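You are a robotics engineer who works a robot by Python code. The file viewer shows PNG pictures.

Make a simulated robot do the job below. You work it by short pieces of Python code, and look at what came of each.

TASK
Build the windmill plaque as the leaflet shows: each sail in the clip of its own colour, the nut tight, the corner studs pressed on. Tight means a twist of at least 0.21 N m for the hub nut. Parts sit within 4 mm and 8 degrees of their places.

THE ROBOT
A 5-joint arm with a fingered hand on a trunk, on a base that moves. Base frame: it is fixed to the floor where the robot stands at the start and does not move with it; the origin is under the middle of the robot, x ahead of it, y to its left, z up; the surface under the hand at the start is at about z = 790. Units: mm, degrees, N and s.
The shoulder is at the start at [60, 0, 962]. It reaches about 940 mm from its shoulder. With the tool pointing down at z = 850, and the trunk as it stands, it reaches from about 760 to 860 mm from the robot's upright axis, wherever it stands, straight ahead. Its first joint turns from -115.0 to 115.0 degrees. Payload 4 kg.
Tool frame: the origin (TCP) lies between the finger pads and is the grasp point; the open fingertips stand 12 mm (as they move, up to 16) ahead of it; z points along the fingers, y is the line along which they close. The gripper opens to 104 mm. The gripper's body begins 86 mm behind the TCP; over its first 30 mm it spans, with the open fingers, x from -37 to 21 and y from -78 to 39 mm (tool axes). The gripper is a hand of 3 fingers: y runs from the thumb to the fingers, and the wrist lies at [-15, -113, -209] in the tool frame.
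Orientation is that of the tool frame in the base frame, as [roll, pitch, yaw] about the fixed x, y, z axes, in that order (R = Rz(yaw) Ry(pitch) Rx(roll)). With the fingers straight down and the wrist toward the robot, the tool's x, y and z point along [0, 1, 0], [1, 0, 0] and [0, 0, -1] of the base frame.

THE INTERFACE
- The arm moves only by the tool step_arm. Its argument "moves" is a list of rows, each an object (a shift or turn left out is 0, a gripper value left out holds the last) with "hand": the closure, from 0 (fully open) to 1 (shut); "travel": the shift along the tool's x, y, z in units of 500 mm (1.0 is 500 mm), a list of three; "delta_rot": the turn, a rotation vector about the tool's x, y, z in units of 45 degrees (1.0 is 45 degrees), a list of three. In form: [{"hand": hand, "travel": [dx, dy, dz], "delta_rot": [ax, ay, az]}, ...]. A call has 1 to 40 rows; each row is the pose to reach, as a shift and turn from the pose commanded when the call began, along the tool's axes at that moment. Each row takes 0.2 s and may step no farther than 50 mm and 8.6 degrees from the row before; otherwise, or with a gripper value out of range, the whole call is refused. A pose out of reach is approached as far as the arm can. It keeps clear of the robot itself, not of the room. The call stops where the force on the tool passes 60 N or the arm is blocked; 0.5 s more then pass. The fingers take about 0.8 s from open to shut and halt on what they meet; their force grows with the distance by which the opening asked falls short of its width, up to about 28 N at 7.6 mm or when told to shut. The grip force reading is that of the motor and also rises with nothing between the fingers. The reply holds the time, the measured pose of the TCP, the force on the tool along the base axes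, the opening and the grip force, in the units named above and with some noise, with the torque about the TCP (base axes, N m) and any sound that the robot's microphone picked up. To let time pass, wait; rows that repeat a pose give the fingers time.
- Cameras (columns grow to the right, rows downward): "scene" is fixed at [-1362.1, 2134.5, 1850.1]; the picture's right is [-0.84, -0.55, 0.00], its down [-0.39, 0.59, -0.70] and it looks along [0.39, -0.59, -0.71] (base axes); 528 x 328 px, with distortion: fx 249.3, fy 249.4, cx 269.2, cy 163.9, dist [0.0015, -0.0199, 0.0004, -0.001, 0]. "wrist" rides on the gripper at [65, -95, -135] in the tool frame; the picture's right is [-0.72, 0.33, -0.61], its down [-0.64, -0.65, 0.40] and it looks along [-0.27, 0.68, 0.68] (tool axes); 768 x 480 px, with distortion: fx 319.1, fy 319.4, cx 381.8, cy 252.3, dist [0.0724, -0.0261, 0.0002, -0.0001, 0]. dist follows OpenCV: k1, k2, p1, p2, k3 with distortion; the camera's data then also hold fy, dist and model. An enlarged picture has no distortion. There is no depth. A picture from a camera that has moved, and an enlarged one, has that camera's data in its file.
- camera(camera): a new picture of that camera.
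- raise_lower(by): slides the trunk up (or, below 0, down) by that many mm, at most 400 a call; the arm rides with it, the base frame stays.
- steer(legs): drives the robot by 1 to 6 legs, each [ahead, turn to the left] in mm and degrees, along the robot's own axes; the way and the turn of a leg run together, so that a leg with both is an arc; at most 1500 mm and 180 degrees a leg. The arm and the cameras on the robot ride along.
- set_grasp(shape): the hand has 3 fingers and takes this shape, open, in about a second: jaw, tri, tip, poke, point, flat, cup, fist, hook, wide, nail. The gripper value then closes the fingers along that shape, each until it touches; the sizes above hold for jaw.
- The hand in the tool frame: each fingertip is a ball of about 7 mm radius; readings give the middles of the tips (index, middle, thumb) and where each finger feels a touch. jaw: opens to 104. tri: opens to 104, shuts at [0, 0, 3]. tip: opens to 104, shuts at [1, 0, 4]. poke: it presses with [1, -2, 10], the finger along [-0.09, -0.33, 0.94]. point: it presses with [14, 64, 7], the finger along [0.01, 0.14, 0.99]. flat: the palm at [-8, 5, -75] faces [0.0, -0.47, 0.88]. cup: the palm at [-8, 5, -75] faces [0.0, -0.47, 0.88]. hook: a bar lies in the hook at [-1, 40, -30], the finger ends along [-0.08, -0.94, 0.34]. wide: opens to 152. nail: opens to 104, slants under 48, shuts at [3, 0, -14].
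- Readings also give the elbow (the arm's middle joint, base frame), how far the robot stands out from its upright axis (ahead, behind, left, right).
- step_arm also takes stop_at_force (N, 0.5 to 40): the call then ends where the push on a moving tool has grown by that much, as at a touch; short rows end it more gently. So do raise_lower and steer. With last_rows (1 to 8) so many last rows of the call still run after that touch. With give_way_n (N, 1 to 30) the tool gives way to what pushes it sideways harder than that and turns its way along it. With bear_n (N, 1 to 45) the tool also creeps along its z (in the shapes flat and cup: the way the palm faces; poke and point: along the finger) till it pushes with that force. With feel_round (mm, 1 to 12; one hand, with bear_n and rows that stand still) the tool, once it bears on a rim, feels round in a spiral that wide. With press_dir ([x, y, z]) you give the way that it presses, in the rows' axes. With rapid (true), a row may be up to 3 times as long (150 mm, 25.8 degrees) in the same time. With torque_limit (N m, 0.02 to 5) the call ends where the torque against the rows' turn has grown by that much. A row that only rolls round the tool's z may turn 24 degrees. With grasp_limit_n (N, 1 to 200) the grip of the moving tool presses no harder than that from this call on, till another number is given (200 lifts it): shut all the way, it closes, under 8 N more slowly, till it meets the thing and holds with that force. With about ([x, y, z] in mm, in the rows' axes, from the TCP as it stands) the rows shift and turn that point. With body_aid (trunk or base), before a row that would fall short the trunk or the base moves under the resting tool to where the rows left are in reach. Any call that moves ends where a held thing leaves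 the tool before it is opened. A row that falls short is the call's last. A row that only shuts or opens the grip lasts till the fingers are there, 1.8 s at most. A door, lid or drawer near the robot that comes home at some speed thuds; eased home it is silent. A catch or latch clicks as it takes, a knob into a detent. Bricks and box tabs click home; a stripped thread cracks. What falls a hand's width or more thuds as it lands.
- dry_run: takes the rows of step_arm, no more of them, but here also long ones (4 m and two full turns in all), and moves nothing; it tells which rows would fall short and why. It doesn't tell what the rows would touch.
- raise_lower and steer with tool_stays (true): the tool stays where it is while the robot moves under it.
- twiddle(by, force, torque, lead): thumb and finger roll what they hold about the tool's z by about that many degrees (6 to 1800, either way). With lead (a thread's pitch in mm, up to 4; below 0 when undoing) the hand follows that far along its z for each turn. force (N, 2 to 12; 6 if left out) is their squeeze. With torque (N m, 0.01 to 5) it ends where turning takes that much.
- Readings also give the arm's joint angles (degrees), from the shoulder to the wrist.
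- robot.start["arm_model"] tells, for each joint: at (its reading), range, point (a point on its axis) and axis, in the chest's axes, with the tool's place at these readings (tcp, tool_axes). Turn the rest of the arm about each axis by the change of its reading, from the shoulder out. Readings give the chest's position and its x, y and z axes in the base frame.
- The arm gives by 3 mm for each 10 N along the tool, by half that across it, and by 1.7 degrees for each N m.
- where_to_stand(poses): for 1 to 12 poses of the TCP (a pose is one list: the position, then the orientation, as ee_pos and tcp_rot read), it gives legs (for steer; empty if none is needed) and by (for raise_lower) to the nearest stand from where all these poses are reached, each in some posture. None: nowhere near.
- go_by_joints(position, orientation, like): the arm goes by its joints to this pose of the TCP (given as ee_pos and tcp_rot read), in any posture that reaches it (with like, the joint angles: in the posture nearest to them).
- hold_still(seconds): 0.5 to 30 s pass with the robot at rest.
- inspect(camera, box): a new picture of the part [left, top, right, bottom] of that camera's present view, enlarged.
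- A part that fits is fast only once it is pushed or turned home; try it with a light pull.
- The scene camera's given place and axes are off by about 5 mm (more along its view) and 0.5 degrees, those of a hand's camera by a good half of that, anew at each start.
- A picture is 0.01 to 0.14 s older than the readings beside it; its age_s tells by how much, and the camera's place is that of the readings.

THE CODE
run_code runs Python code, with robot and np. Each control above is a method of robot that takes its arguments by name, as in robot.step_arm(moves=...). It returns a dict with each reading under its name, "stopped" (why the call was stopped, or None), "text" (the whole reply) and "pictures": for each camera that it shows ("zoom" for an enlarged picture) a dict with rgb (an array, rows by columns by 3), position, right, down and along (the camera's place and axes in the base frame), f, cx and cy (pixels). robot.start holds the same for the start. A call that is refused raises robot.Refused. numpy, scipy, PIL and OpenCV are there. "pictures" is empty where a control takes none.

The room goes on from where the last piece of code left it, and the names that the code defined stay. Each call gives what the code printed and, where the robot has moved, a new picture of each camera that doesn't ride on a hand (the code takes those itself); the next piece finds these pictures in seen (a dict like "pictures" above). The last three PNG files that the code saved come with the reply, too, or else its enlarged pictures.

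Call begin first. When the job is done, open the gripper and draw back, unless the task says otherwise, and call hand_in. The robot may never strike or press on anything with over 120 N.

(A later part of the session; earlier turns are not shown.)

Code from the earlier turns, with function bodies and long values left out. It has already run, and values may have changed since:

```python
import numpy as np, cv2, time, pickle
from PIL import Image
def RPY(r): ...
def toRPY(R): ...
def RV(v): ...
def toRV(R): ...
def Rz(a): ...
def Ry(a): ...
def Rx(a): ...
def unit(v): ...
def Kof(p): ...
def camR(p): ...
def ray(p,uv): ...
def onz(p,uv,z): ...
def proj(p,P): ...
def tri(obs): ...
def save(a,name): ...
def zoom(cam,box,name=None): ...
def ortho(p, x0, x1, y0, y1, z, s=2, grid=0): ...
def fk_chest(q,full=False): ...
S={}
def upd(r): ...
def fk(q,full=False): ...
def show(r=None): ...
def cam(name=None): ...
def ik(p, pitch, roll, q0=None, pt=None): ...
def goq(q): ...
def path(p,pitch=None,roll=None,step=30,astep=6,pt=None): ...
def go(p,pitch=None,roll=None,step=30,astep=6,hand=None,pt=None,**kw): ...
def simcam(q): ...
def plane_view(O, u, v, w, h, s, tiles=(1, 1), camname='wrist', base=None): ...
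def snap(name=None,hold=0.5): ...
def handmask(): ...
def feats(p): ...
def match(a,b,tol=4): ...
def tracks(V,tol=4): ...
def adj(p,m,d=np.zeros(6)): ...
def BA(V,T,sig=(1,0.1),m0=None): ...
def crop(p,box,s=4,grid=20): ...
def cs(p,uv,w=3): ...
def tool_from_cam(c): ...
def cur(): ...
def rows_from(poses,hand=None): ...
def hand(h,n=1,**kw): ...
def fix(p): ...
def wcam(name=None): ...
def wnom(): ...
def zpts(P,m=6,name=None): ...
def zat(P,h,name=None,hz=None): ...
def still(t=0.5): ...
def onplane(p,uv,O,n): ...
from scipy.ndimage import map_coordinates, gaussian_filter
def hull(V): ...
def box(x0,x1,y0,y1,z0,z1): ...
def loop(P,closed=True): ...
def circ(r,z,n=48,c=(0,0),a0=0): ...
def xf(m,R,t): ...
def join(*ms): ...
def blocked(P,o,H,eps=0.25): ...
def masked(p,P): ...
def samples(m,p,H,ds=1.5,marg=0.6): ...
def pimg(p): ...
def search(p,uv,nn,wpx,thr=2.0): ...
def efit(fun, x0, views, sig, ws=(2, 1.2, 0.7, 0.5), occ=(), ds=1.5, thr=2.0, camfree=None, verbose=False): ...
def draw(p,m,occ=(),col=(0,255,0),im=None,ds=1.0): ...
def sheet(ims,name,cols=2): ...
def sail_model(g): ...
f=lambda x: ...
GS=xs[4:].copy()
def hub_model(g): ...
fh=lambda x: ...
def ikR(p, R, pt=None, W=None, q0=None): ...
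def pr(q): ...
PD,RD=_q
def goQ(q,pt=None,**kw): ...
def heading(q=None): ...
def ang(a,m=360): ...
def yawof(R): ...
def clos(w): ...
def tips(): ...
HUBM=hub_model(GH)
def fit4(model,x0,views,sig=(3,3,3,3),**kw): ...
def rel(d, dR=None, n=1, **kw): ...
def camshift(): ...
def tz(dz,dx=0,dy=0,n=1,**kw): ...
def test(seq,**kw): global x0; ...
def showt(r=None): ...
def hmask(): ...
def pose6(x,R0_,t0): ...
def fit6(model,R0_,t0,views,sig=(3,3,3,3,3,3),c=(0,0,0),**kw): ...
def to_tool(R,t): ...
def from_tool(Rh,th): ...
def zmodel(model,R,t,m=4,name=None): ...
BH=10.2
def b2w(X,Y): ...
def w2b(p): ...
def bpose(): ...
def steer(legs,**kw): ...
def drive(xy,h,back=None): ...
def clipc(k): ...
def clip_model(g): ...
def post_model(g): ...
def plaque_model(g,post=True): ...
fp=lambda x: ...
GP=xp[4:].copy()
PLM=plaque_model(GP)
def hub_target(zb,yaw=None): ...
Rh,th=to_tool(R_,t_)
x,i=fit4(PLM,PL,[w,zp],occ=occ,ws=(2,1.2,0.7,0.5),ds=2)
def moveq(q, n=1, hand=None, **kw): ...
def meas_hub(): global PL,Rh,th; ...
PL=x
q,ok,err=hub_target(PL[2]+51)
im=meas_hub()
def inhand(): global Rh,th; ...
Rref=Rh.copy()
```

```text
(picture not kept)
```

```python
hand(1,3,grasp_limit_n=200); inhand(); Rref=Rh.copy()
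still(2); inhand(); still(3); inhand(); still(3); inhand()
for d in [2,-2,2,-2,2,-2]:
    rel([0,0,d]); inhand()
save(np.zeros((8,8,3),np.uint8),'x.png')
```

```text
[-0.78 -0.43 36.03] [ 0.54  0.9  -0.68] 0.94 23.4 28.0 [-25.4  31.3 114.5  -3.4  -1.4] 321.1
[-0.26 -0.22 36.03] [-0.17 -0.14  3.03] 0.93 23.5 27.9 [-25.4  31.3 114.5  -3.4  -1.4] 323.1
[-0.77 -0.82 39.12] [2.66 0.91 4.45] 0.41 22.9 27.9 [-25.4  31.3 114.5  -3.4  -1.4] 326.1
[-0.93 -0.19 36.06] [-0.09 -0.33  0.66] 0.94 22.9 28.0 [-25.4  31.3 114.5  -3.4  -1.4] 329.1
[-0.92 -0.19 36.04] [-0.1  -0.34  0.65] 0.95 22.9 27.6 [-25.4  31.  114.7  -3.3  -1.4] 329.6
[-0.93 -0.19 36.04] [-0.1  -0.35  0.66] 0.95 22.9 27.6 [-25.3  31.3 114.6  -3.5  -1.4] 330.4
[-0.92 -0.2  36.04] [-0.1  -0.33  0.65] 0.94 22.9 27.5 [-25.4  31.1 114.6  -3.2  -1.3] 331.0
[-0.92 -0.2  36.03] [-0.1  -0.33  0.65] 0.94 22.9 28.0 [-25.4  31.3 114.5  -3.4  -1.3] 331.5
[-0.92 -0.2  36.04] [-0.1  -0.34  0.66] 0.94 22.9 27.9 [-25.4  31.1 114.5  -3.2  -1.4] 332.1
[-0.91 -0.19 36.04] [-0.1  -0.33  0.65] 0.94 22.9 27.9 [-25.4  31.2 114.6  -3.4  -1.4] 332.6
at 333 s; pictures: scene, x.png
```

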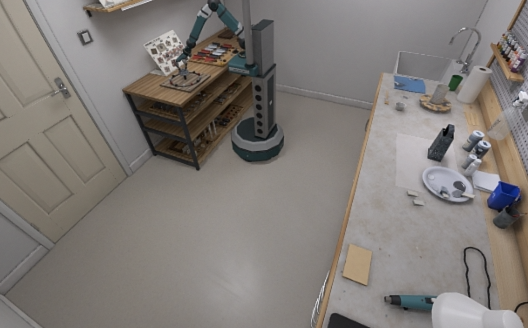

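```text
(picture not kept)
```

```python
im=meas_hub()
q,ok,err=hub_target(PL[2]+51); print(err); moveq(q,2,stop_at_force=3); im=meas_hub()
save(im,'c1.png')
```

```text
hub in plaque [-0.1  -0.06 55.15] [ 0.25  0.57 -1.63] 0.94 0.57 PL [419.49 815.38 810.18  10.57]
[-0.08 -0.06 -0.78]
hub in plaque [ 0.96 -0.09 50.79] [-0.11 -0.05 -0.65] 0.94 0.56 PL [418.78 815.49 809.87  10.47]
at 334 s; pictures: scene, c1.png
```

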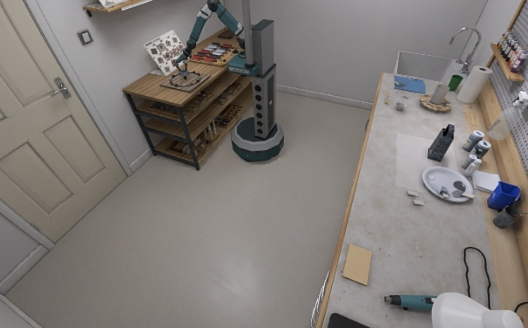

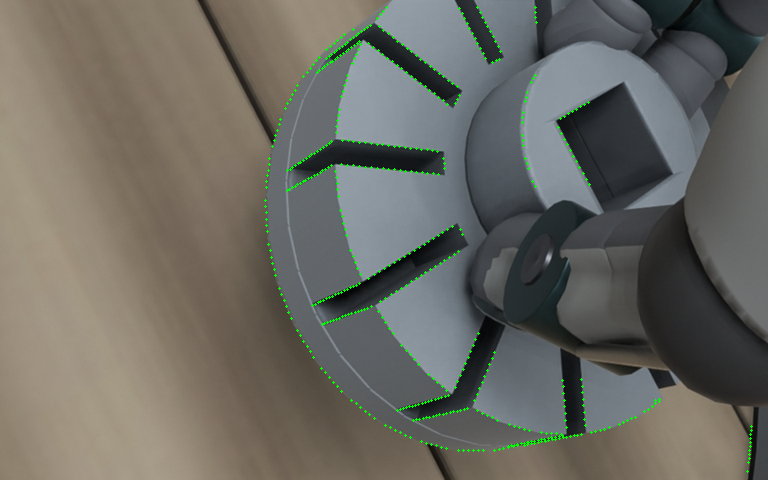

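```python
def hub_rel(dxy,dz,n=3,**kw):
    return rel(Rz(PL[3])@[dxy[0],dxy[1],dz],n=1,**kw) if n==1 else moveq(ik(cur()[0]+Rz(PL[3])@[dxy[0],dxy[1],dz],*pr(S['q']),S['q'])[0],n,**kw)
hub_rel([-0.7,0.05],-2,1); im=meas_hub()
hub_rel([0,0],-8,8,stop_at_force=3); show(); im=meas_hub()
save(im,'c1.png')
```

```text
hub in plaque [-0.24  0.47 49.43] [-0.05 -0.02 -0.79] 0.94 0.57 PL [419.7  814.86 810.09  10.53]
t 336.0 pos [417.9, 817.2, 885.2] rot [179.1, 1.6, 127.4] F [-0.5, 0.3, -1.1] T [0.0, 0.02, -0.03] w 22.9 gf 27.8 q [-25.4, 33.0, 114.9, -5.9, -2.3] base [-82.1, 473.9, 10.2] chestz 1110.9 STOP: None
    touch: [[7.9, 15.6, 3.8], [-7.4, 17.3, 5.1], [0.3, -17.3, 3.1]] | joints allow a turn about the tool's z of: [0.0, 0.0]
hub in plaque [ 0.04 -0.58 40.92] [-0.19  0.03 -0.84] 0.93 0.58 PL [419.58 814.93 810.26  10.45]
at 336 s; pictures: scene, c1.png
```

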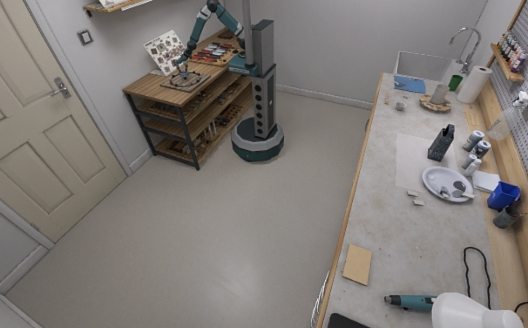

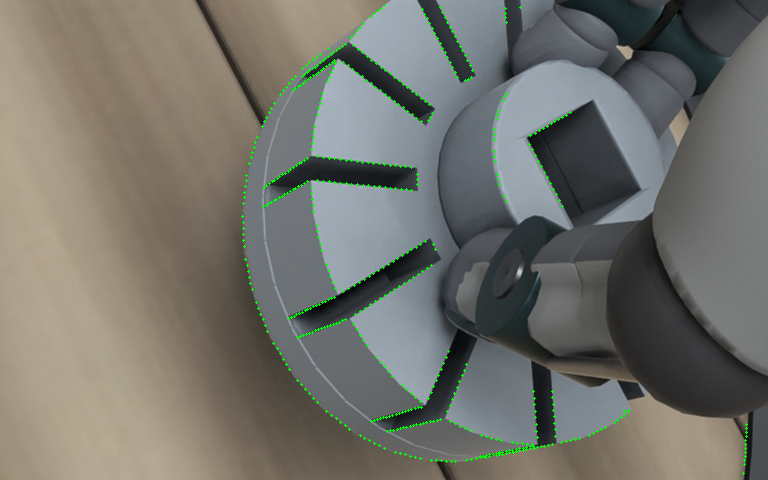

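```python
hub_rel([0,0.3],-32,10,stop_at_force=4); show(); im=meas_hub()
if not S['r']['stopped']:
    hub_rel([0,0],-12,12,stop_at_force=4); show(); im=meas_hub()
save(im,'c1.png')
```

```text
t 338.5 pos [415.6, 816.3, 852.5] rot [179.0, 1.4, 127.5] F [-0.8, -0.9, 0.3] T [0.0, 0.01, 0.0] w 22.9 gf 28.0 q [-25.5, 37.6, 114.5, -10.0, -2.3] base [-82.1, 473.9, 10.2] chestz 1110.9 STOP: None
    touch: [[7.2, 16.0, 4.4], [-7.0, 16.4, 5.2], [0.6, -17.3, 2.1]] | joints allow a turn about the tool's z of: [0.0, 0.0]
hub in plaque [-0.8  -0.13  7.84] [-0.27  0.17 -0.76] 0.94 0.64 PL [419.05 814.73 809.65  10.53]
t 341.4 pos [417.7, 817.1, 846.0] rot [179.0, 1.4, 127.5] F [1.3, -2.1, 0.8] T [0.02, -0.02, 0.02] w 23.6 gf 28.0 q [-25.5, 38.7, 114.2, -10.9, -2.3] base [-82.1, 473.9, 10.2] chestz 1110.9 STOP: stopped in row 12: the force on the tool changed by as much as was asked; the commanded pose now lies on the row's line, as far along as the tool got
    touch: [[7.0, 15.4, 4.4], [-6.6, 17.2, 6.0], [0.5, -18.2, 2.9]] | joints allow a turn about the tool's z of: [0.0, 0.0] | stopped in row 12: the force on the tool changed by as much as was asked; the commanded pose now lies on the row's line, as far along as the tool got
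hub in plaque [-0.73  0.05  0.74] [ 0.13  0.16 -1.09] 0.94 0.63 PL [419.2  814.9  810.05  10.54]
at 341 s; pictures: scene, c1.png
```

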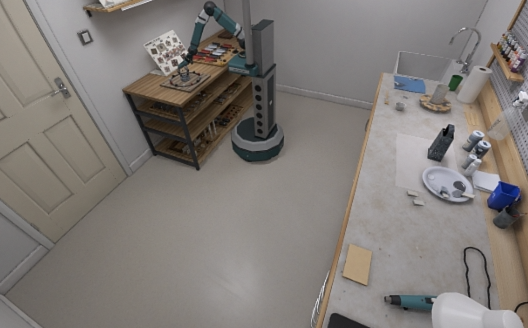

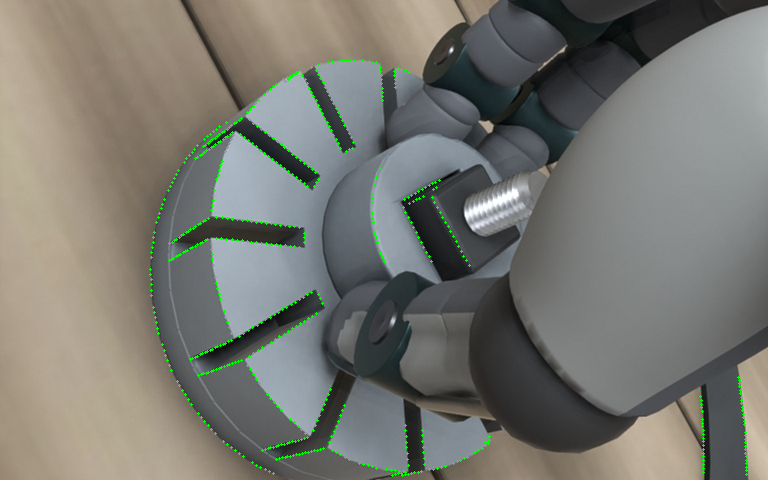

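```python
R_,t_=from_tool(Rh,th); a,b=pr(S['q']); pt=Rh@[0,0,30]+th
q,ok=ik(R_@[0,0,30]+t_+Rz(PL[3])@[0.5,0,0.3],a,b-1.4,S['q'],pt=pt); moveq(q,2); show(); im=meas_hub()
hand(clos(48),2); show()
P,R=cur(); go(P+[0,0,60],PD,0)
hand(clos(30))
PV2=[]
for k,(p,pi,ro) in enumerate([((480,770,920),165,0),((400,740,930),175,-70),((370,860,930),175,-160),((470,890,925),175,110),((460,800,930),170,55)]):
    go(p,pi,ro,step=40,astep=8); still(); m=hmask(); w=wcam(); w['mask']=m; w['grp']=k; PV2.append(w)
    for P_,h in [(PL[:3]+[0,0,30],45)]+[(PL[:3]+Rz(PL[3]+30*j)@[128,0,10],26) for j in range(12)]:
        u=proj(w,P_).round().astype(int)
        if 10<u[0]<758 and 10<u[1]<470 and m[u[1],u[0]]:
            z=zat(P_,h,hz=h*0.6); z['mask']=m; z['grp']=k; PV2.append(z)
print(len(PV2))
sheet([p for p in PV2 if 'dist' in p],'c1.png',3)
```

```text
t 342.0 pos [417.3, 817.3, 846.2] rot [179.1, 2.4, 129.0] F [1.4, -2.6, -2.0] T [0.0, 0.03, -0.02] w 23.6 gf 27.7 q [-25.7, 38.6, 114.1, -10.7, -3.9] base [-82.1, 473.9, 10.2] chestz 1110.9 STOP: None
    touch: [[7.4, 14.6, 4.0], [-6.8, 16.9, 5.2], [0.5, -17.4, 1.8]] | joints allow a turn about the tool's z of: [0.0, 0.0]
hub in plaque [-0.87  0.16  0.8 ] [-0.09 -0.02  0.01] 0.95 0.64 PL [419.55 815.48 810.66  10.64]
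t 343.3 pos [418.2, 818.2, 845.1] rot [179.1, 2.4, 129.0] F [0.2, 0.5, 0.1] T [0.0, 0.01, 0.02] w 48.9 gf 0.0 q [-25.7, 38.6, 114.1, -10.7, -3.9] base [-82.1, 473.9, 10.3] chestz 1110.9 STOP: None
    mean force: [0.53, -0.86, 0.18] | touch: [-, -, [3.9, -37.2, 11.9]] | joints allow a turn about the tool's z of: [0.0, 0.0]
44
at 365 s; pictures: scene
```

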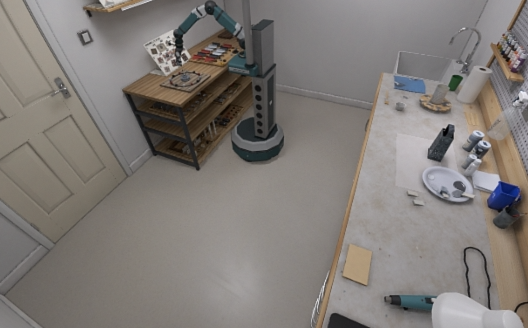

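```python
CNT=[0]
def save(a,name):
    CNT[0]+=1; Image.fromarray(a['rgb'] if isinstance(a,dict) else a).save('v%04d_%s'%(CNT[0],name))
src=open('lib4.py').read()
src=src.replace("x0=np.r_[x0,np.zeros(3*ng)]; sig=np.r_[sig,[camfree]*(3*ng)]","x0=np.r_[x0,np.zeros(6*ng)]; sig=np.r_[sig,([camfree]*3+[0.08]*3)*ng]")
src=src.replace("o=dict(views[i]); o['position']=o['position']+x[n+3*gi[i]:n+3*gi[i]+3]; return o","o=dict(views[i]); dd=x[n+6*gi[i]:n+6*gi[i]+6]; o['position']=o['position']+dd[:3]; o['right'],o['down'],o['along']=camR(o)@RV(dd[3:]).T; return o")
src=src.replace("x[n:].reshape(-1,3)","x[n:].reshape(-1,6)")
# optional facing normals per edge
src=src.replace("    return {'E':np.array(m['E'])@R.T+t,'V':[np.array(v)@R.T+t for v in m['V']]}","    return {'E':np.array(m['E'])@R.T+t,'V':[np.array(v)@R.T+t for v in m['V']],'N':NN(m)@R.T}")
src=src.replace("'V':sum([list(m['V']) for m in ms],[])}","'V':sum([list(m['V']) for m in ms],[]),'N':np.concatenate([NN(m) for m in ms])}\ndef NN(m): return np.array(m['N']) if 'N' in m else np.zeros((len(m['E']),3))")
src=src.replace("    I,T,P,uv=I[ok],T[ok],P[ok],uv[ok]\n    if len(I)==0: return I,T,P,uv,uv,T\n    ok=~blocked","    N=NN(m)[I]; D=p['position']-P; D/=np.linalg.norm(D,axis=1)[:,None]; ok&=((N*D).sum(1)>0.15)|(np.abs(N).sum(1)==0)\n    I,T,P,uv=I[ok],T[ok],P[ok],uv[ok]\n    if len(I)==0: return I,T,P,uv,uv,T\n    ok=~blocked")
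open('lib4.py','w').write(src); exec(src)
def plaque_model(g,post=True):
    B,ri,ro,hr=g[:4]; c=clip_model(g[4:10])
    a=(np.arange(48)+.5)*2*np.pi/48; n=np.c_[np.cos(a),np.sin(a),0*a]
    E=loop(circ(ri,0,48))+loop(circ(ro,0,48))+loop(circ(ri,hr,48))+loop(circ(ro,hr,48))+loop([(B,B,0),(-B,B,0),(-B,-B,0),(B,-B,0)])
    N=np.r_[-n,n,np.zeros((100,3))]
    ms=[{'E':np.array(E,float),'V':[],'N':N}]+[xf(c,Rz(30*k),np.zeros(3)) for k in range(12)]
    if post: ms.append(post_model(g[10:14]))
    return join(*ms)
fp=lambda x: xf(join(plaque_model(x[8:]),xf(HUBM,Rz(x[7]),x[4:7])),Rz(x[3]),x[:3])
t0=time.time()
xp,inf=efit(fp,np.r_[PL,0,0,0,0,GP],PV2,[3,3,3,1,1,1,1,2]+[2]*14,camfree=0.5,ws=(2.5,1.5,1,0.7,0.5,0.4),ds=3)
print(xp,inf['n'],inf['med'],inf['in'],inf['sd'],inf['dc'],time.time()-t0)
V=inf['views']; sheet([draw(p,fp(xp)) for p in [V[1],V[4],V[13],V[22]]],'c.png',2)
```

```text
[418.49 815.12 811.58  10.49  -0.51   0.41  -0.09   0.04 158.63 120.77 137.63   0.12 120.15 135.56 139.69   6.89   2.02  17.33   7.59  47.99   3.07
  62.73] 10439 0.151 0.65 [0.24 0.23 0.36 0.04 0.03 0.03 0.22 0.04 0.15 0.11 0.13 0.05 0.11 0.14 0.13 0.02 0.02 0.1  0.07 0.51 0.05 0.48] [[-0.16 -0.05  0.36 -0.13 -0.14 -0.07]
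 [ 0.11 -0.26 -0.1  -0.1  -0.02  0.03]
 [ 0.6   0.18  0.02  0.07  0.09  0.07]
 [-0.23  0.28 -0.48 -0.06  0.05  0.02]
 [-0.29 -0.13  0.18 -0.12 -0.02 -0.09]] 20.706581115722656
at 365 s; pictures: v0001_c.png
```

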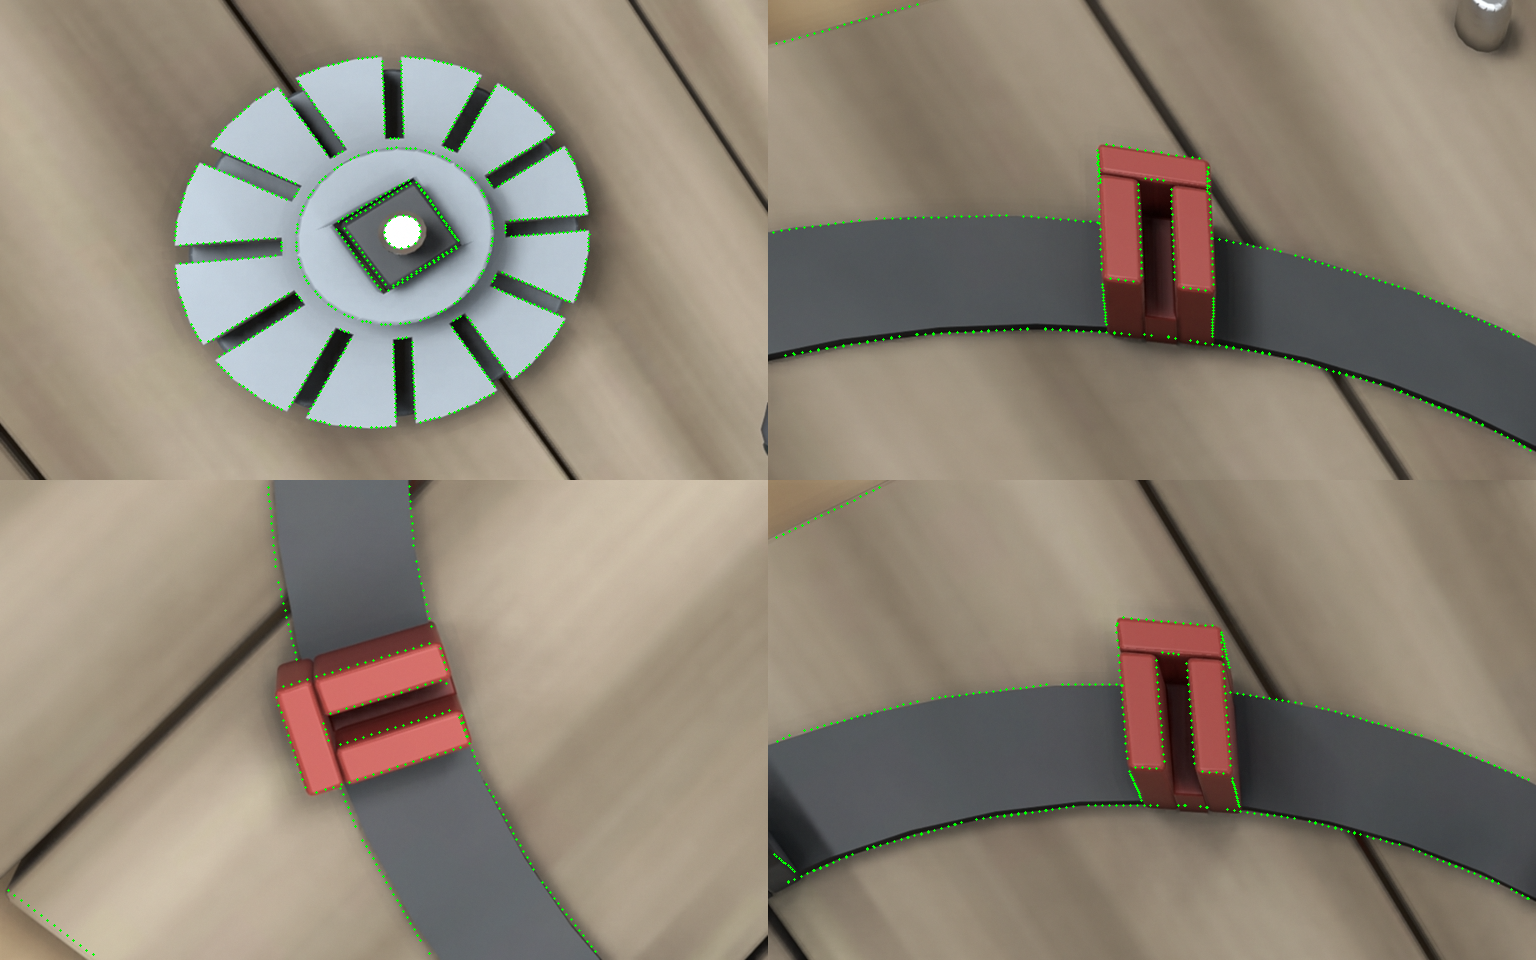

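```python
src=open('lib4.py').read()
src=src.replace("camfree=None,verbose=False):","camfree=None,verbose=False,hook=None):")
src=src.replace("        if not camfree: return views[i]\n        o=dict(views[i]);","        v0=views[i] if hook is None else hook(x,views[i])\n        if not camfree: return v0\n        o=dict(v0);")
open('lib4.py','w').write(src); exec(src)
def hook(x,v):
    o=dict(v); s=v['f']/319.1; k=x[22:26]
    o['f']=v['f']*(1+k[0]/100); o['fy']=v.get('fy',v['f'])*(1+k[0]/100)*(1+k[3]/100); o['cx']=v['cx']+k[1]*s; o['cy']=v['cy']+k[2]*s; return o
fp=lambda x: xf(join(plaque_model(x[8:22]),xf(HUBM,Rz(x[7]),x[4:7])),Rz(x[3]),x[:3])
x0=np.r_[xp,0,0,0,0]; x0[11]=1.6; x0[2]-=1.4; x0[17]+=1.4; x0[19]+=1.4; x0[21]+=1.4; x0[6]=1.3
ZV=[p for p in PV2 if 'dist' not in p]
xp2,inf=efit(fp,x0,ZV,[3,3,3,1,1,1,1,2]+[2,2,2,0.05]+[2]*10+[1,3,3,0.3],camfree=0.5,ws=(1.5,1,0.7,0.5,0.4),ds=3,hook=hook)
print(xp2,inf['n'],inf['med'],inf['in'],inf['sd'],inf['dc'])
V=inf['views']; sheet([draw(p,fp(xp2)) for p in [V[3],V[11],V[19],V[28]]],'c.png',2)
```

```text
[418.42 815.27 810.97  10.49  -0.44   0.48   0.33   0.07 158.77 120.58 137.32   1.58 120.06 135.5  139.56   6.85   2.1   18.28   7.08  48.21   3.07
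  63.35   0.07  -0.12  -0.2   -0.02] 5117 0.08 0.86 [0.25 0.25 0.74 0.04 0.03 0.03 0.29 0.04 0.2  0.15 0.17 0.04 0.14 0.17 0.17 0.02 0.03 0.14 0.08 0.98 0.06 0.57 0.2  0.4  0.2  0.03] [[-0.06 -0.17  0.2  -0.   -0.09 -0.03]
 [-0.08 -0.31 -0.23 -0.05  0.04 -0.01]
 [ 0.4   0.45  0.02 -0.01  0.04  0.05]
 [-0.14  0.12 -0.11  0.01  0.01  0.03]
 [-0.12 -0.09  0.1  -0.03  0.   -0.06]]
at 365 s; pictures: v0002_c.png
```

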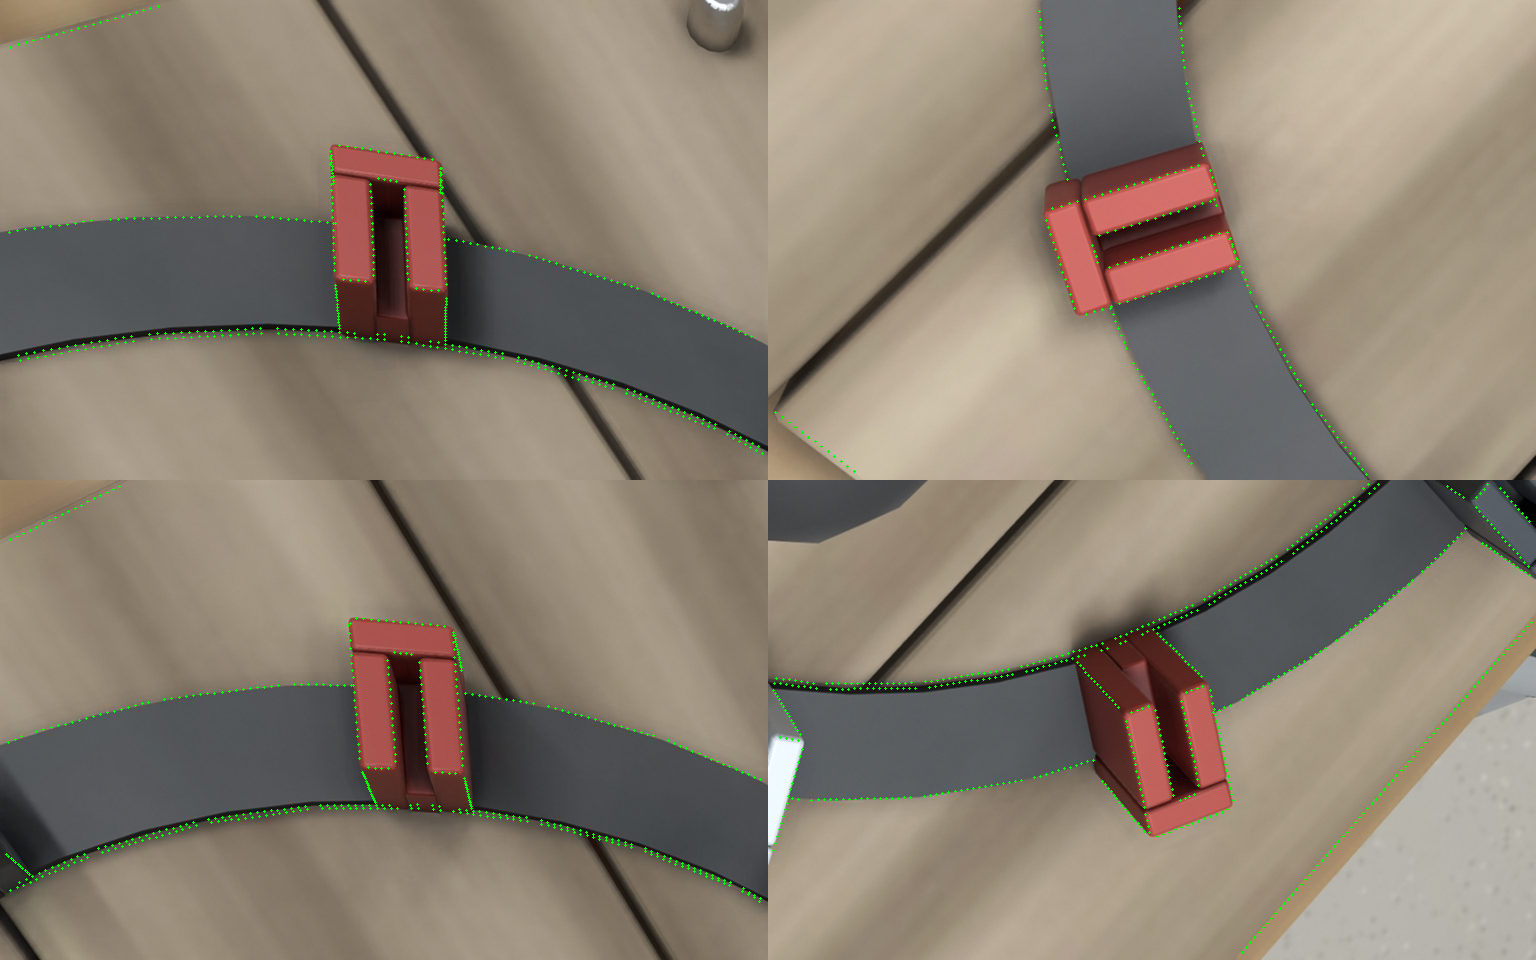

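```python
fp=lambda x: xf(join(plaque_model(x[8:22],False),xf(HUBM,Rz(x[7]),x[4:7])),Rz(x[3]),x[:3])
x0=xp2[:22].copy(); x0[9]=121.3; x0[11]=2.0; x0[2]-=0.4; x0[17]+=0.4; x0[6]+=0.4
xp3,inf=efit(fp,x0,ZV,[3,3,3,1,1,1,1,2]+[2,2,2,1]+[2]*10,camfree=0.5,ws=(0.6,0.5,0.4,0.3,0.3),ds=2.5)
print(xp3,inf['n'],inf['med'],inf['in'],inf['sd'])
V=inf['views']; sheet([draw(p,fp(xp3)) for p in [V[3],V[28]]],'c.png',2)
GP=xp3[8:22].copy(); GP[10:]=[7.8,48.2,3.05,63.5]; PL=xp3[:4].copy(); HO=xp3[4:8].copy()
PLM=plaque_model(GP,False)
# sail slots in the tray (first guesses)
SAIL0={}
for i in range(6):
    SAIL0['N%d'%i]=np.r_[np.array([454.5,368.4,795.5])+Rz(10.5)@[0,-68*i,0],11.0]
    SAIL0['F%d'%i]=np.r_[np.array([454.5,368.4,795.5])+Rz(10.5)@[140,-68*i,0],11.0]
SM=sail_model(GS)
upd(robot.set_grasp(shape='tri'))
go((560,330,960),175,30,step=40,astep=8); still()
z=fix(zoom('wrist',[0,0,768,480])); z['mask']=hmask()
im=z['rgb'].copy()
for k,v in SAIL0.items(): im=draw(z,xf(SM,Rz(v[3]),v[:3]),im=im)
save(im,'t.png'); show()
```

```text
[418.46 815.32 811.9   10.48  -0.48   0.45  -0.46   0.1  158.37 120.81 136.82   1.86 119.92 135.36 139.42   6.82   2.1   17.77   7.08  48.21   3.07
  63.35] 5927 0.062 0.94 [0.24 0.24 0.39 0.04 0.03 0.04 0.25 0.04 0.17 0.13 0.14 0.05 0.12 0.15 0.14 0.02 0.02 0.11 2.   2.   2.   2.  ]
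t 369.4 pos [562.0, 331.6, 958.4] rot [-147.3, -2.5, 42.4] F [1.1, -0.3, -0.6] T [0.02, 0.0, 0.0] w 97.7 gf 0.0 q [27.7, 46.5, 69.4, 59.0, 30.1] base [-82.1, 473.9, 10.2] chestz 1110.9 STOP: None
    mean force: [-0.29, -0.32, -0.04]
at 370 s; pictures: scene, v0003_c.png, v0004_t.png
```

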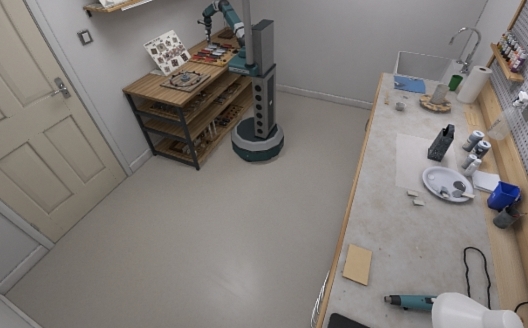

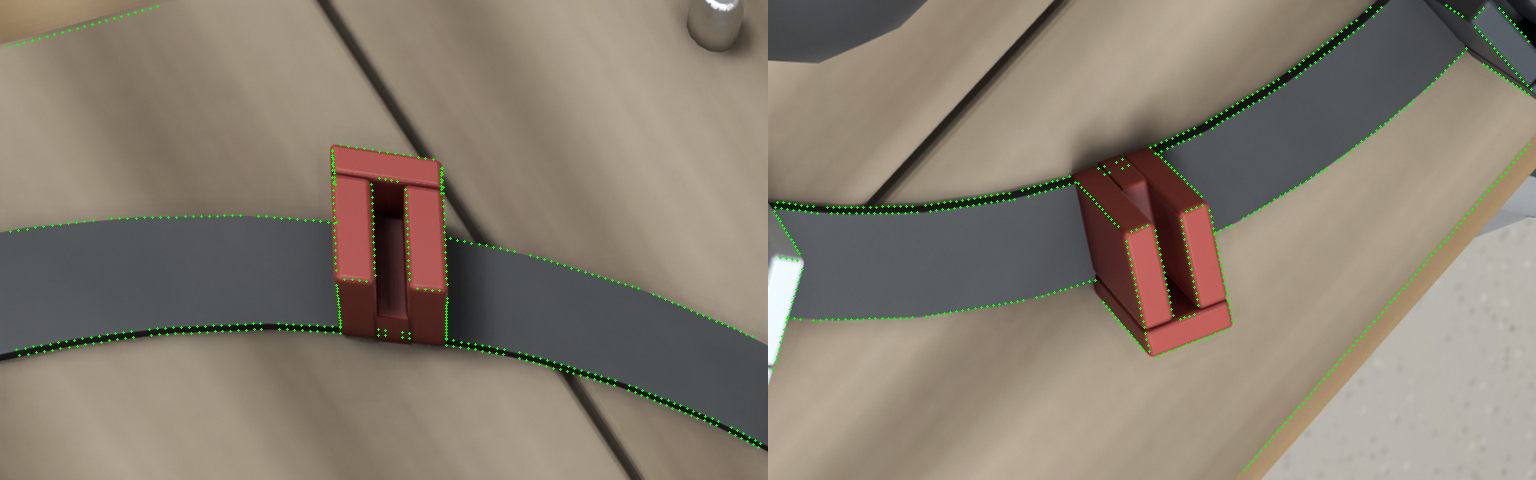

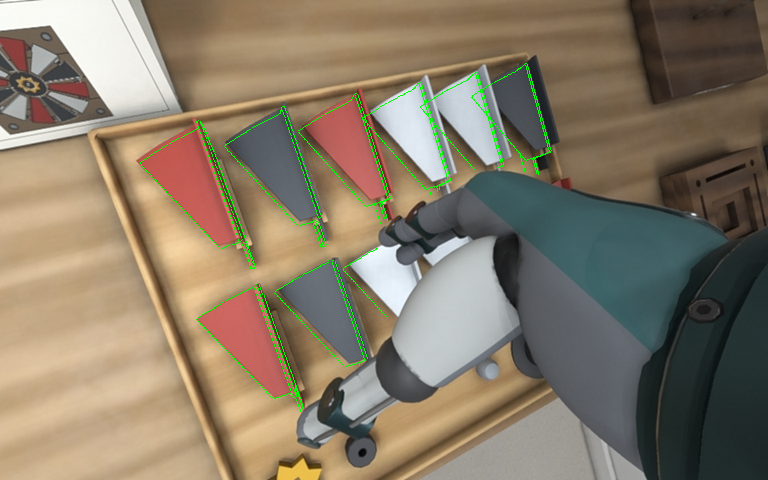

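```python
lib8 = r'''
def grads(p,s=1.2):
    k='gr%.1f'%s
    if k not in p:
        g=gaussian_filter(np.sqrt(p['rgb'].astype(np.float32))*16,(s,s,0)); p[k]=(np.gradient(g,axis=1),np.gradient(g,axis=0))
    return p[k]
def escore(p,P,nn,s=1.2):
    gx,gy=grads(p,s); sh=P.shape[:-1]; uv=proj(p,P.reshape(-1,3)).reshape(sh+(2,)).astype(np.float32)
    a=cv2.remap(gx,uv[...,0],uv[...,1],cv2.INTER_LINEAR); b=cv2.remap(gy,uv[...,0],uv[...,1],cv2.INTER_LINEAR)
    return np.minimum(np.linalg.norm(a*nn[None,:,0,None]+b*nn[None,:,1,None],axis=2),8).mean(1)
def coarse(model,R,t,p,rng=6,st=0.7,occ=(),yaws=(0,),c=(0,0,0)):
    best=None; cw=R@np.array(c,float)+t
    for yw in yaws:
        R2=Rz(yw)@R; t2=cw-R2@np.array(c,float); m=xf(model,R2,t2)
        I,T,P,uv,nn,sc=samples(m,p,[hull(v) for v in list(m['V'])+list(occ)],2.5)
        if len(I)<5: continue
        a=np.arange(-rng,rng+.01,st); D=np.array([[x,y,0] for x in a for y in a])
        s=escore(p,P[None]+D[:,None],nn,max(1.0,round(0.4*st*np.median(sc),1))); k=s.argmax()
        if best is None or s[k]>best[0]: best=(s[k],R2,t2+D[k])
    return best[1],best[2],best[0]
def holder(R,t): return [box(17,100,-7,-2,0,16.5)@R.T+t,box(17,100,2,7,0,16.5)@R.T+t]
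def find_sail(k,rng=6,verbose=True):
    v=SAIL0[k]; R,t=Rz(v[3]),v[:3].copy(); z=zmodel(SM,R,t,m=10)
    occ=holder(R,t)
    for j,u in SAIL0.items():
        if j!=k and np.linalg.norm(u[:2]-v[:2])<100: occ+=xf(SM,Rz(u[3]),u[:3])['V']
    R,t,s=coarse(SM,R,t,z,rng,occ=occ); occ[:2]=holder(R,t)
    R,t,i=fit6(SM,R,t,[z],sig=(2,2,1,1.5,0.2,1),c=(65,0,10),occ=occ,ws=(1.5,1,0.7,0.5))
    if verbose: print(k,t,toRPY(R),i['in'],i['med'],i['n'])
    return R,t,i,draw(z,xf(SM,R,t),occ)
'''
open('lib8.py','w').write(lib8); exec(lib8)
for i in range(6):
    SAIL0['N%d'%i]=np.r_[np.array([454.5,368.4,796.5])+Rz(11.6)@[0,-71*i,0],11.6]
    SAIL0['F%d'%i]=np.r_[np.array([454.5,368.4,796.5])+Rz(11.6)@[141,-71*i,0],11.6]
ims=[]
for k in ['N0','N1','F0','F1','F2','F3','F4']:
    R,t,i,im=find_sail(k,9); ims.append(im); print('   ',Rz(-11.6)@(t-[454.5,368.4,796.5]))
sheet([ims[0],ims[1],ims[3],ims[6]],'t.png')
```

```text
N0 [455.24 366.6  797.01] [-0.62  0.08 11.66] 0.8 0.101 314
    [ 0.37 -1.92  0.51]
N1 [469.22 296.33 796.76] [-1.12  0.19 11.64] 0.86 0.089 247
    [ -0.07 -73.55   0.26]
F0 [594.2  393.78 798.98] [-1.86  0.3  11.44] 0.86 0.057 331
    [141.95  -3.23   2.48]
F1 [609.   325.06 795.63] [-0.56  0.15 11.37] 0.78 0.107 274
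    [142.63 -73.52  -0.87]
F2 [622.93 254.86 796.16] [-1.11  0.22 11.16] 0.75 0.056 295
    [ 142.16 -145.09   -0.34]
F3 [637.51 183.33 796.33] [-2.92  0.65 10.84] 0.71 0.12 269
    [ 142.06 -218.09   -0.17]
F4 [650.3  114.99 796.73] [-0.71  0.14 11.41] 0.64 0.111 284
    [ 140.84 -287.6     0.23]
at 374 s; pictures: v0005_t.png
```

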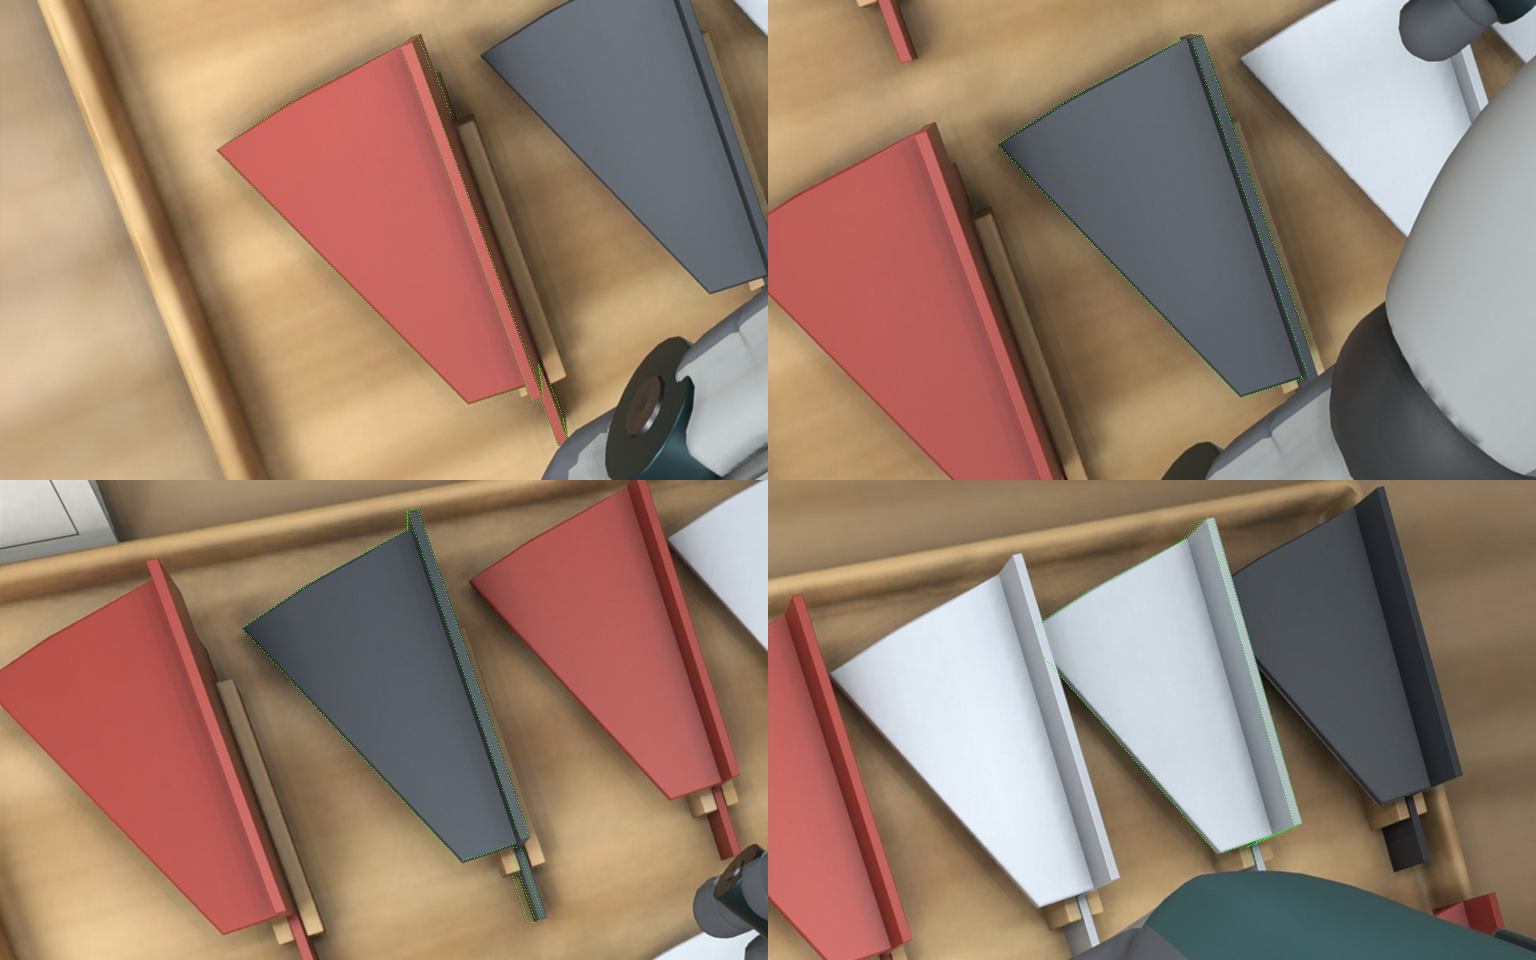

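```python
for i in range(6):
    SAIL0['N%d'%i]=np.r_[np.array([455.1,366.6,796.5])+Rz(11.5)@[0,-71.5*i,0],11.5]
    SAIL0['F%d'%i]=np.r_[np.array([455.1,366.6,796.5])+Rz(11.5)@[142,-71.5*i,0],11.5]
hand(clos(25))
v=SAIL0['N0']; Rn,tn=Rz(v[3]),v[:3]; cS=Rn@[65,15,20]+tn
allP=np.array(SM['E']).reshape(-1,3)@Rn.T+tn
# choose poses that see the sail from given directions
rng=np.random.default_rng(1); cands=[]
MK=hmask()
for it in range(1500):
    p=cS+[rng.uniform(-200,120),rng.uniform(-220,200),0]; p[2]=rng.uniform(885,910); pi=rng.uniform(140,200); ro=rng.uniform(-165,165)
    if w2b(p)[0]>700: continue
    q,ok=ik(p,pi,ro)
    if not ok: continue
    c=simcam(q); uv=proj(c,allP); Q=(allP-c['position'])@camR(c).T
    if Q[:,2].min()<60 or uv.min()<5 or uv[:,0].max()>760 or uv[:,1].max()>475: continue
    if (MK[uv[:,1].astype(int),uv[:,0].astype(int)]==0).any(): continue
    d=Rn.T@(c['position']-cS); cands.append((np.degrees(np.arctan2(d[1],d[0])),np.degrees(np.arctan2(np.hypot(d[0],d[1]),d[2])),p,pi,ro))
sel=[]
for az in range(-180,180,45):
    cc=[c for c in cands if abs(ang(c[0]-az))<22]
    if cc: b=max(cc,key=lambda c:min(c[1],48)); sel.append(b); print(az,np.round(b[:2]),b[2],round(b[3]),round(b[4]))
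```

```text
-180 [-171.   59.] [398.28 224.63 885.85] 143 -89
-135 [-127.   42.] [487.24 188.9  893.82] 180 -112
-90 [-82.  37.] [500.79 231.81 904.1 ] 185 60
-45 [-50.  41.] [620.11 297.52 899.39] 182 97
0 [18. 36.] [604.79 531.89 899.55] 190 146
45 [41. 46.] [541.73 579.24 889.43] 197 105
90 [100.  39.] [468.94 589.4  891.  ] 150 88
135 [151.  48.] [340.47 379.41 890.32] 148 2
at 378 s; pictures: scene
```

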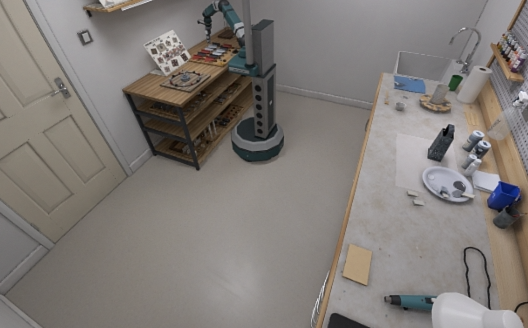

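```python
HS=np.array([[0,-20,3,9],[0,20,3,16],[0,-45,-30,16],[0,38,-35,20],[0,25,-75,24],[-5,-20,-90,40],[-10,-50,-130,45],[-15,-113,-209,50],[65,-95,-135,35]],float)
def clear(q):
    P,R=fk(q); C=HS[:,:3]@R.T+P; zmin=(C[:,2]-HS[:,3]).min()
    B=(C@Rz(BH)); n=unit([-0.84,0,0.54]); d=((B-[785,0,800])@n-HS[:,3])[(B[:,1]>240)&(B[:,1]<770)]
    return zmin,(d.min() if len(d) else 999)
def travel(p,pi,ro,zs=930,**kw):
    P,R=cur(); p=np.array(p,float)
    if P[2]<zs-3: go([P[0],P[1],zs])
    go([p[0],p[1],max(zs,p[2])],pi,ro,step=45,astep=8,**kw)
    if p[2]<zs: go(p,pi,ro)
SV2=[]
for b in sel:
    q,ok=ik(b[2],b[3],b[4]); c=clear(q); print(np.round(c))
    if c[0]<858 or c[1]<25: continue
    try: travel(b[2],b[3],b[4],935)
    except ValueError as ex: print(ex); continue
    still(); SV2.append(zmodel(SM,Rn,tn,m=5))
sheet(SV2,'t.png',3)
```

```text
[859. 456.]
[863. 999.]
[873. 999.]
[869. 999.]
[871. 115.]
[861. 126.]
[863. 205.]
[870. 338.]
at 419 s; pictures: scene
```

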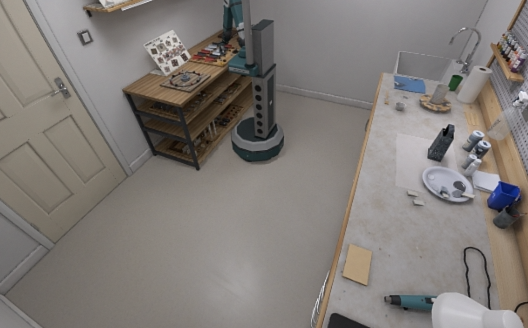

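```python
def sail_model(g):
    t,lt,ht,H,L,lb,ho,hb,sl,lB,nB,lA,nA,lM,nM,lW,tb=g; t=t/2
    prof=[(0,0),(0,ht),(lt,ht),(lt,H),(L,H),(L,ho),(lb,ho),(lb,0)]
    E=loop([(a,t,b) for a,b in prof])+loop([(a,-t,b) for a,b in prof])+[(np.array([a,t,b]),np.array([a,-t,b])) for a,b in prof]
    N=[np.zeros(3)]*len(E)
    bl=np.array([(a,b,hb-np.tan(np.radians(sl))*b) for a,b in [(lt,t),(lB,nB),(lA,nA),(lM,nM),(lW,t)]])
    lo=bl-tb*np.array([0,np.sin(np.radians(sl)),np.cos(np.radians(sl))]); up=unit(bl[0]-lo[0])
    for a,b,c,d in zip(bl[:-1],bl[1:],lo[:-1],lo[1:]):
        n=unit(np.cross(up,b-a)); E+=[(a,b),(c,d)]; N+=[-n,n]
    return {'E':np.array(E,float),'N':np.array(N),'V':[box(0,lb,-t,t,0,ht),box(lt,L,-t,t,ho,H),np.r_[bl,lo]]}
src=open('lib4.py').read()
src=src.replace("ok&=((N*D).sum(1)>0.15)|","ok&=((N*D).sum(1)>m.get('nthr',0.0))|"); open('lib4.py','w').write(src)
_sm=sail_model; exec(src); sail_model=_sm
f=lambda x: xf(sail_model(x[5:]),Rz(x[3])@Rx(x[4]),x[:3])
occ=holder(Rn,tn)+xf(SM,Rn,SAIL0['N1'][:3])['V']
xs2,inf=efit(f,np.r_[tn,11.5,-1,GS,1.2],SV2,[2]*5+[1]*17,occ=occ,camfree=0.6,ws=(2.5,2,1.5,1,0.7,0.5,0.4,0.3),ds=1.5)
print(xs2,inf['n'],inf['med'],inf['in'],inf['sd'],inf['dc'])
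sheet([draw(p,f(xs2),occ) for p in inf['views']],'c.png',3)
```

```text
[453.89 367.02 795.29  11.31   0.24   2.7   24.43  16.89  41.96 125.27 112.22  14.04  29.71  19.65  24.43  19.19 113.6   57.64 120.55  29.75 125.29
   1.19] 2299 0.046 0.75 [0.27 0.27 0.41 0.04 0.11 0.03 0.1  0.15 0.16 0.16 0.18 0.22 0.18 0.16 0.16 0.08 0.17 0.11 0.24 0.88 0.2  0.18] [[ 0.07 -0.54 -0.34 -0.03  0.01 -0.06]
 [-0.06 -0.4  -0.02 -0.03  0.03 -0.01]
 [-0.33  0.08 -0.11 -0.05  0.01  0.02]
 [-0.23 -0.1   0.27  0.07  0.07 -0.02]
 [-0.44  0.09 -0.79 -0.01 -0.01  0.01]
 [ 0.43  0.78  0.57  0.01  0.04  0.02]
 [-0.14 -0.15  0.36 -0.03  0.    0.  ]
 [ 0.82  0.2   0.16  0.01 -0.06  0.03]]
at 419 s; pictures: none, as the robot has not moved
```

```python
V=inf['views']; sheet([draw(p,f(xs2),occ,ds=2) for p in V[:4]],'c.png',2); sheet([draw(p,f(xs2),occ,ds=2) for p in V[4:]],'c.png',2)
```

```text
at 419 s; pictures: v0008_c.png, v0009_c.png
```

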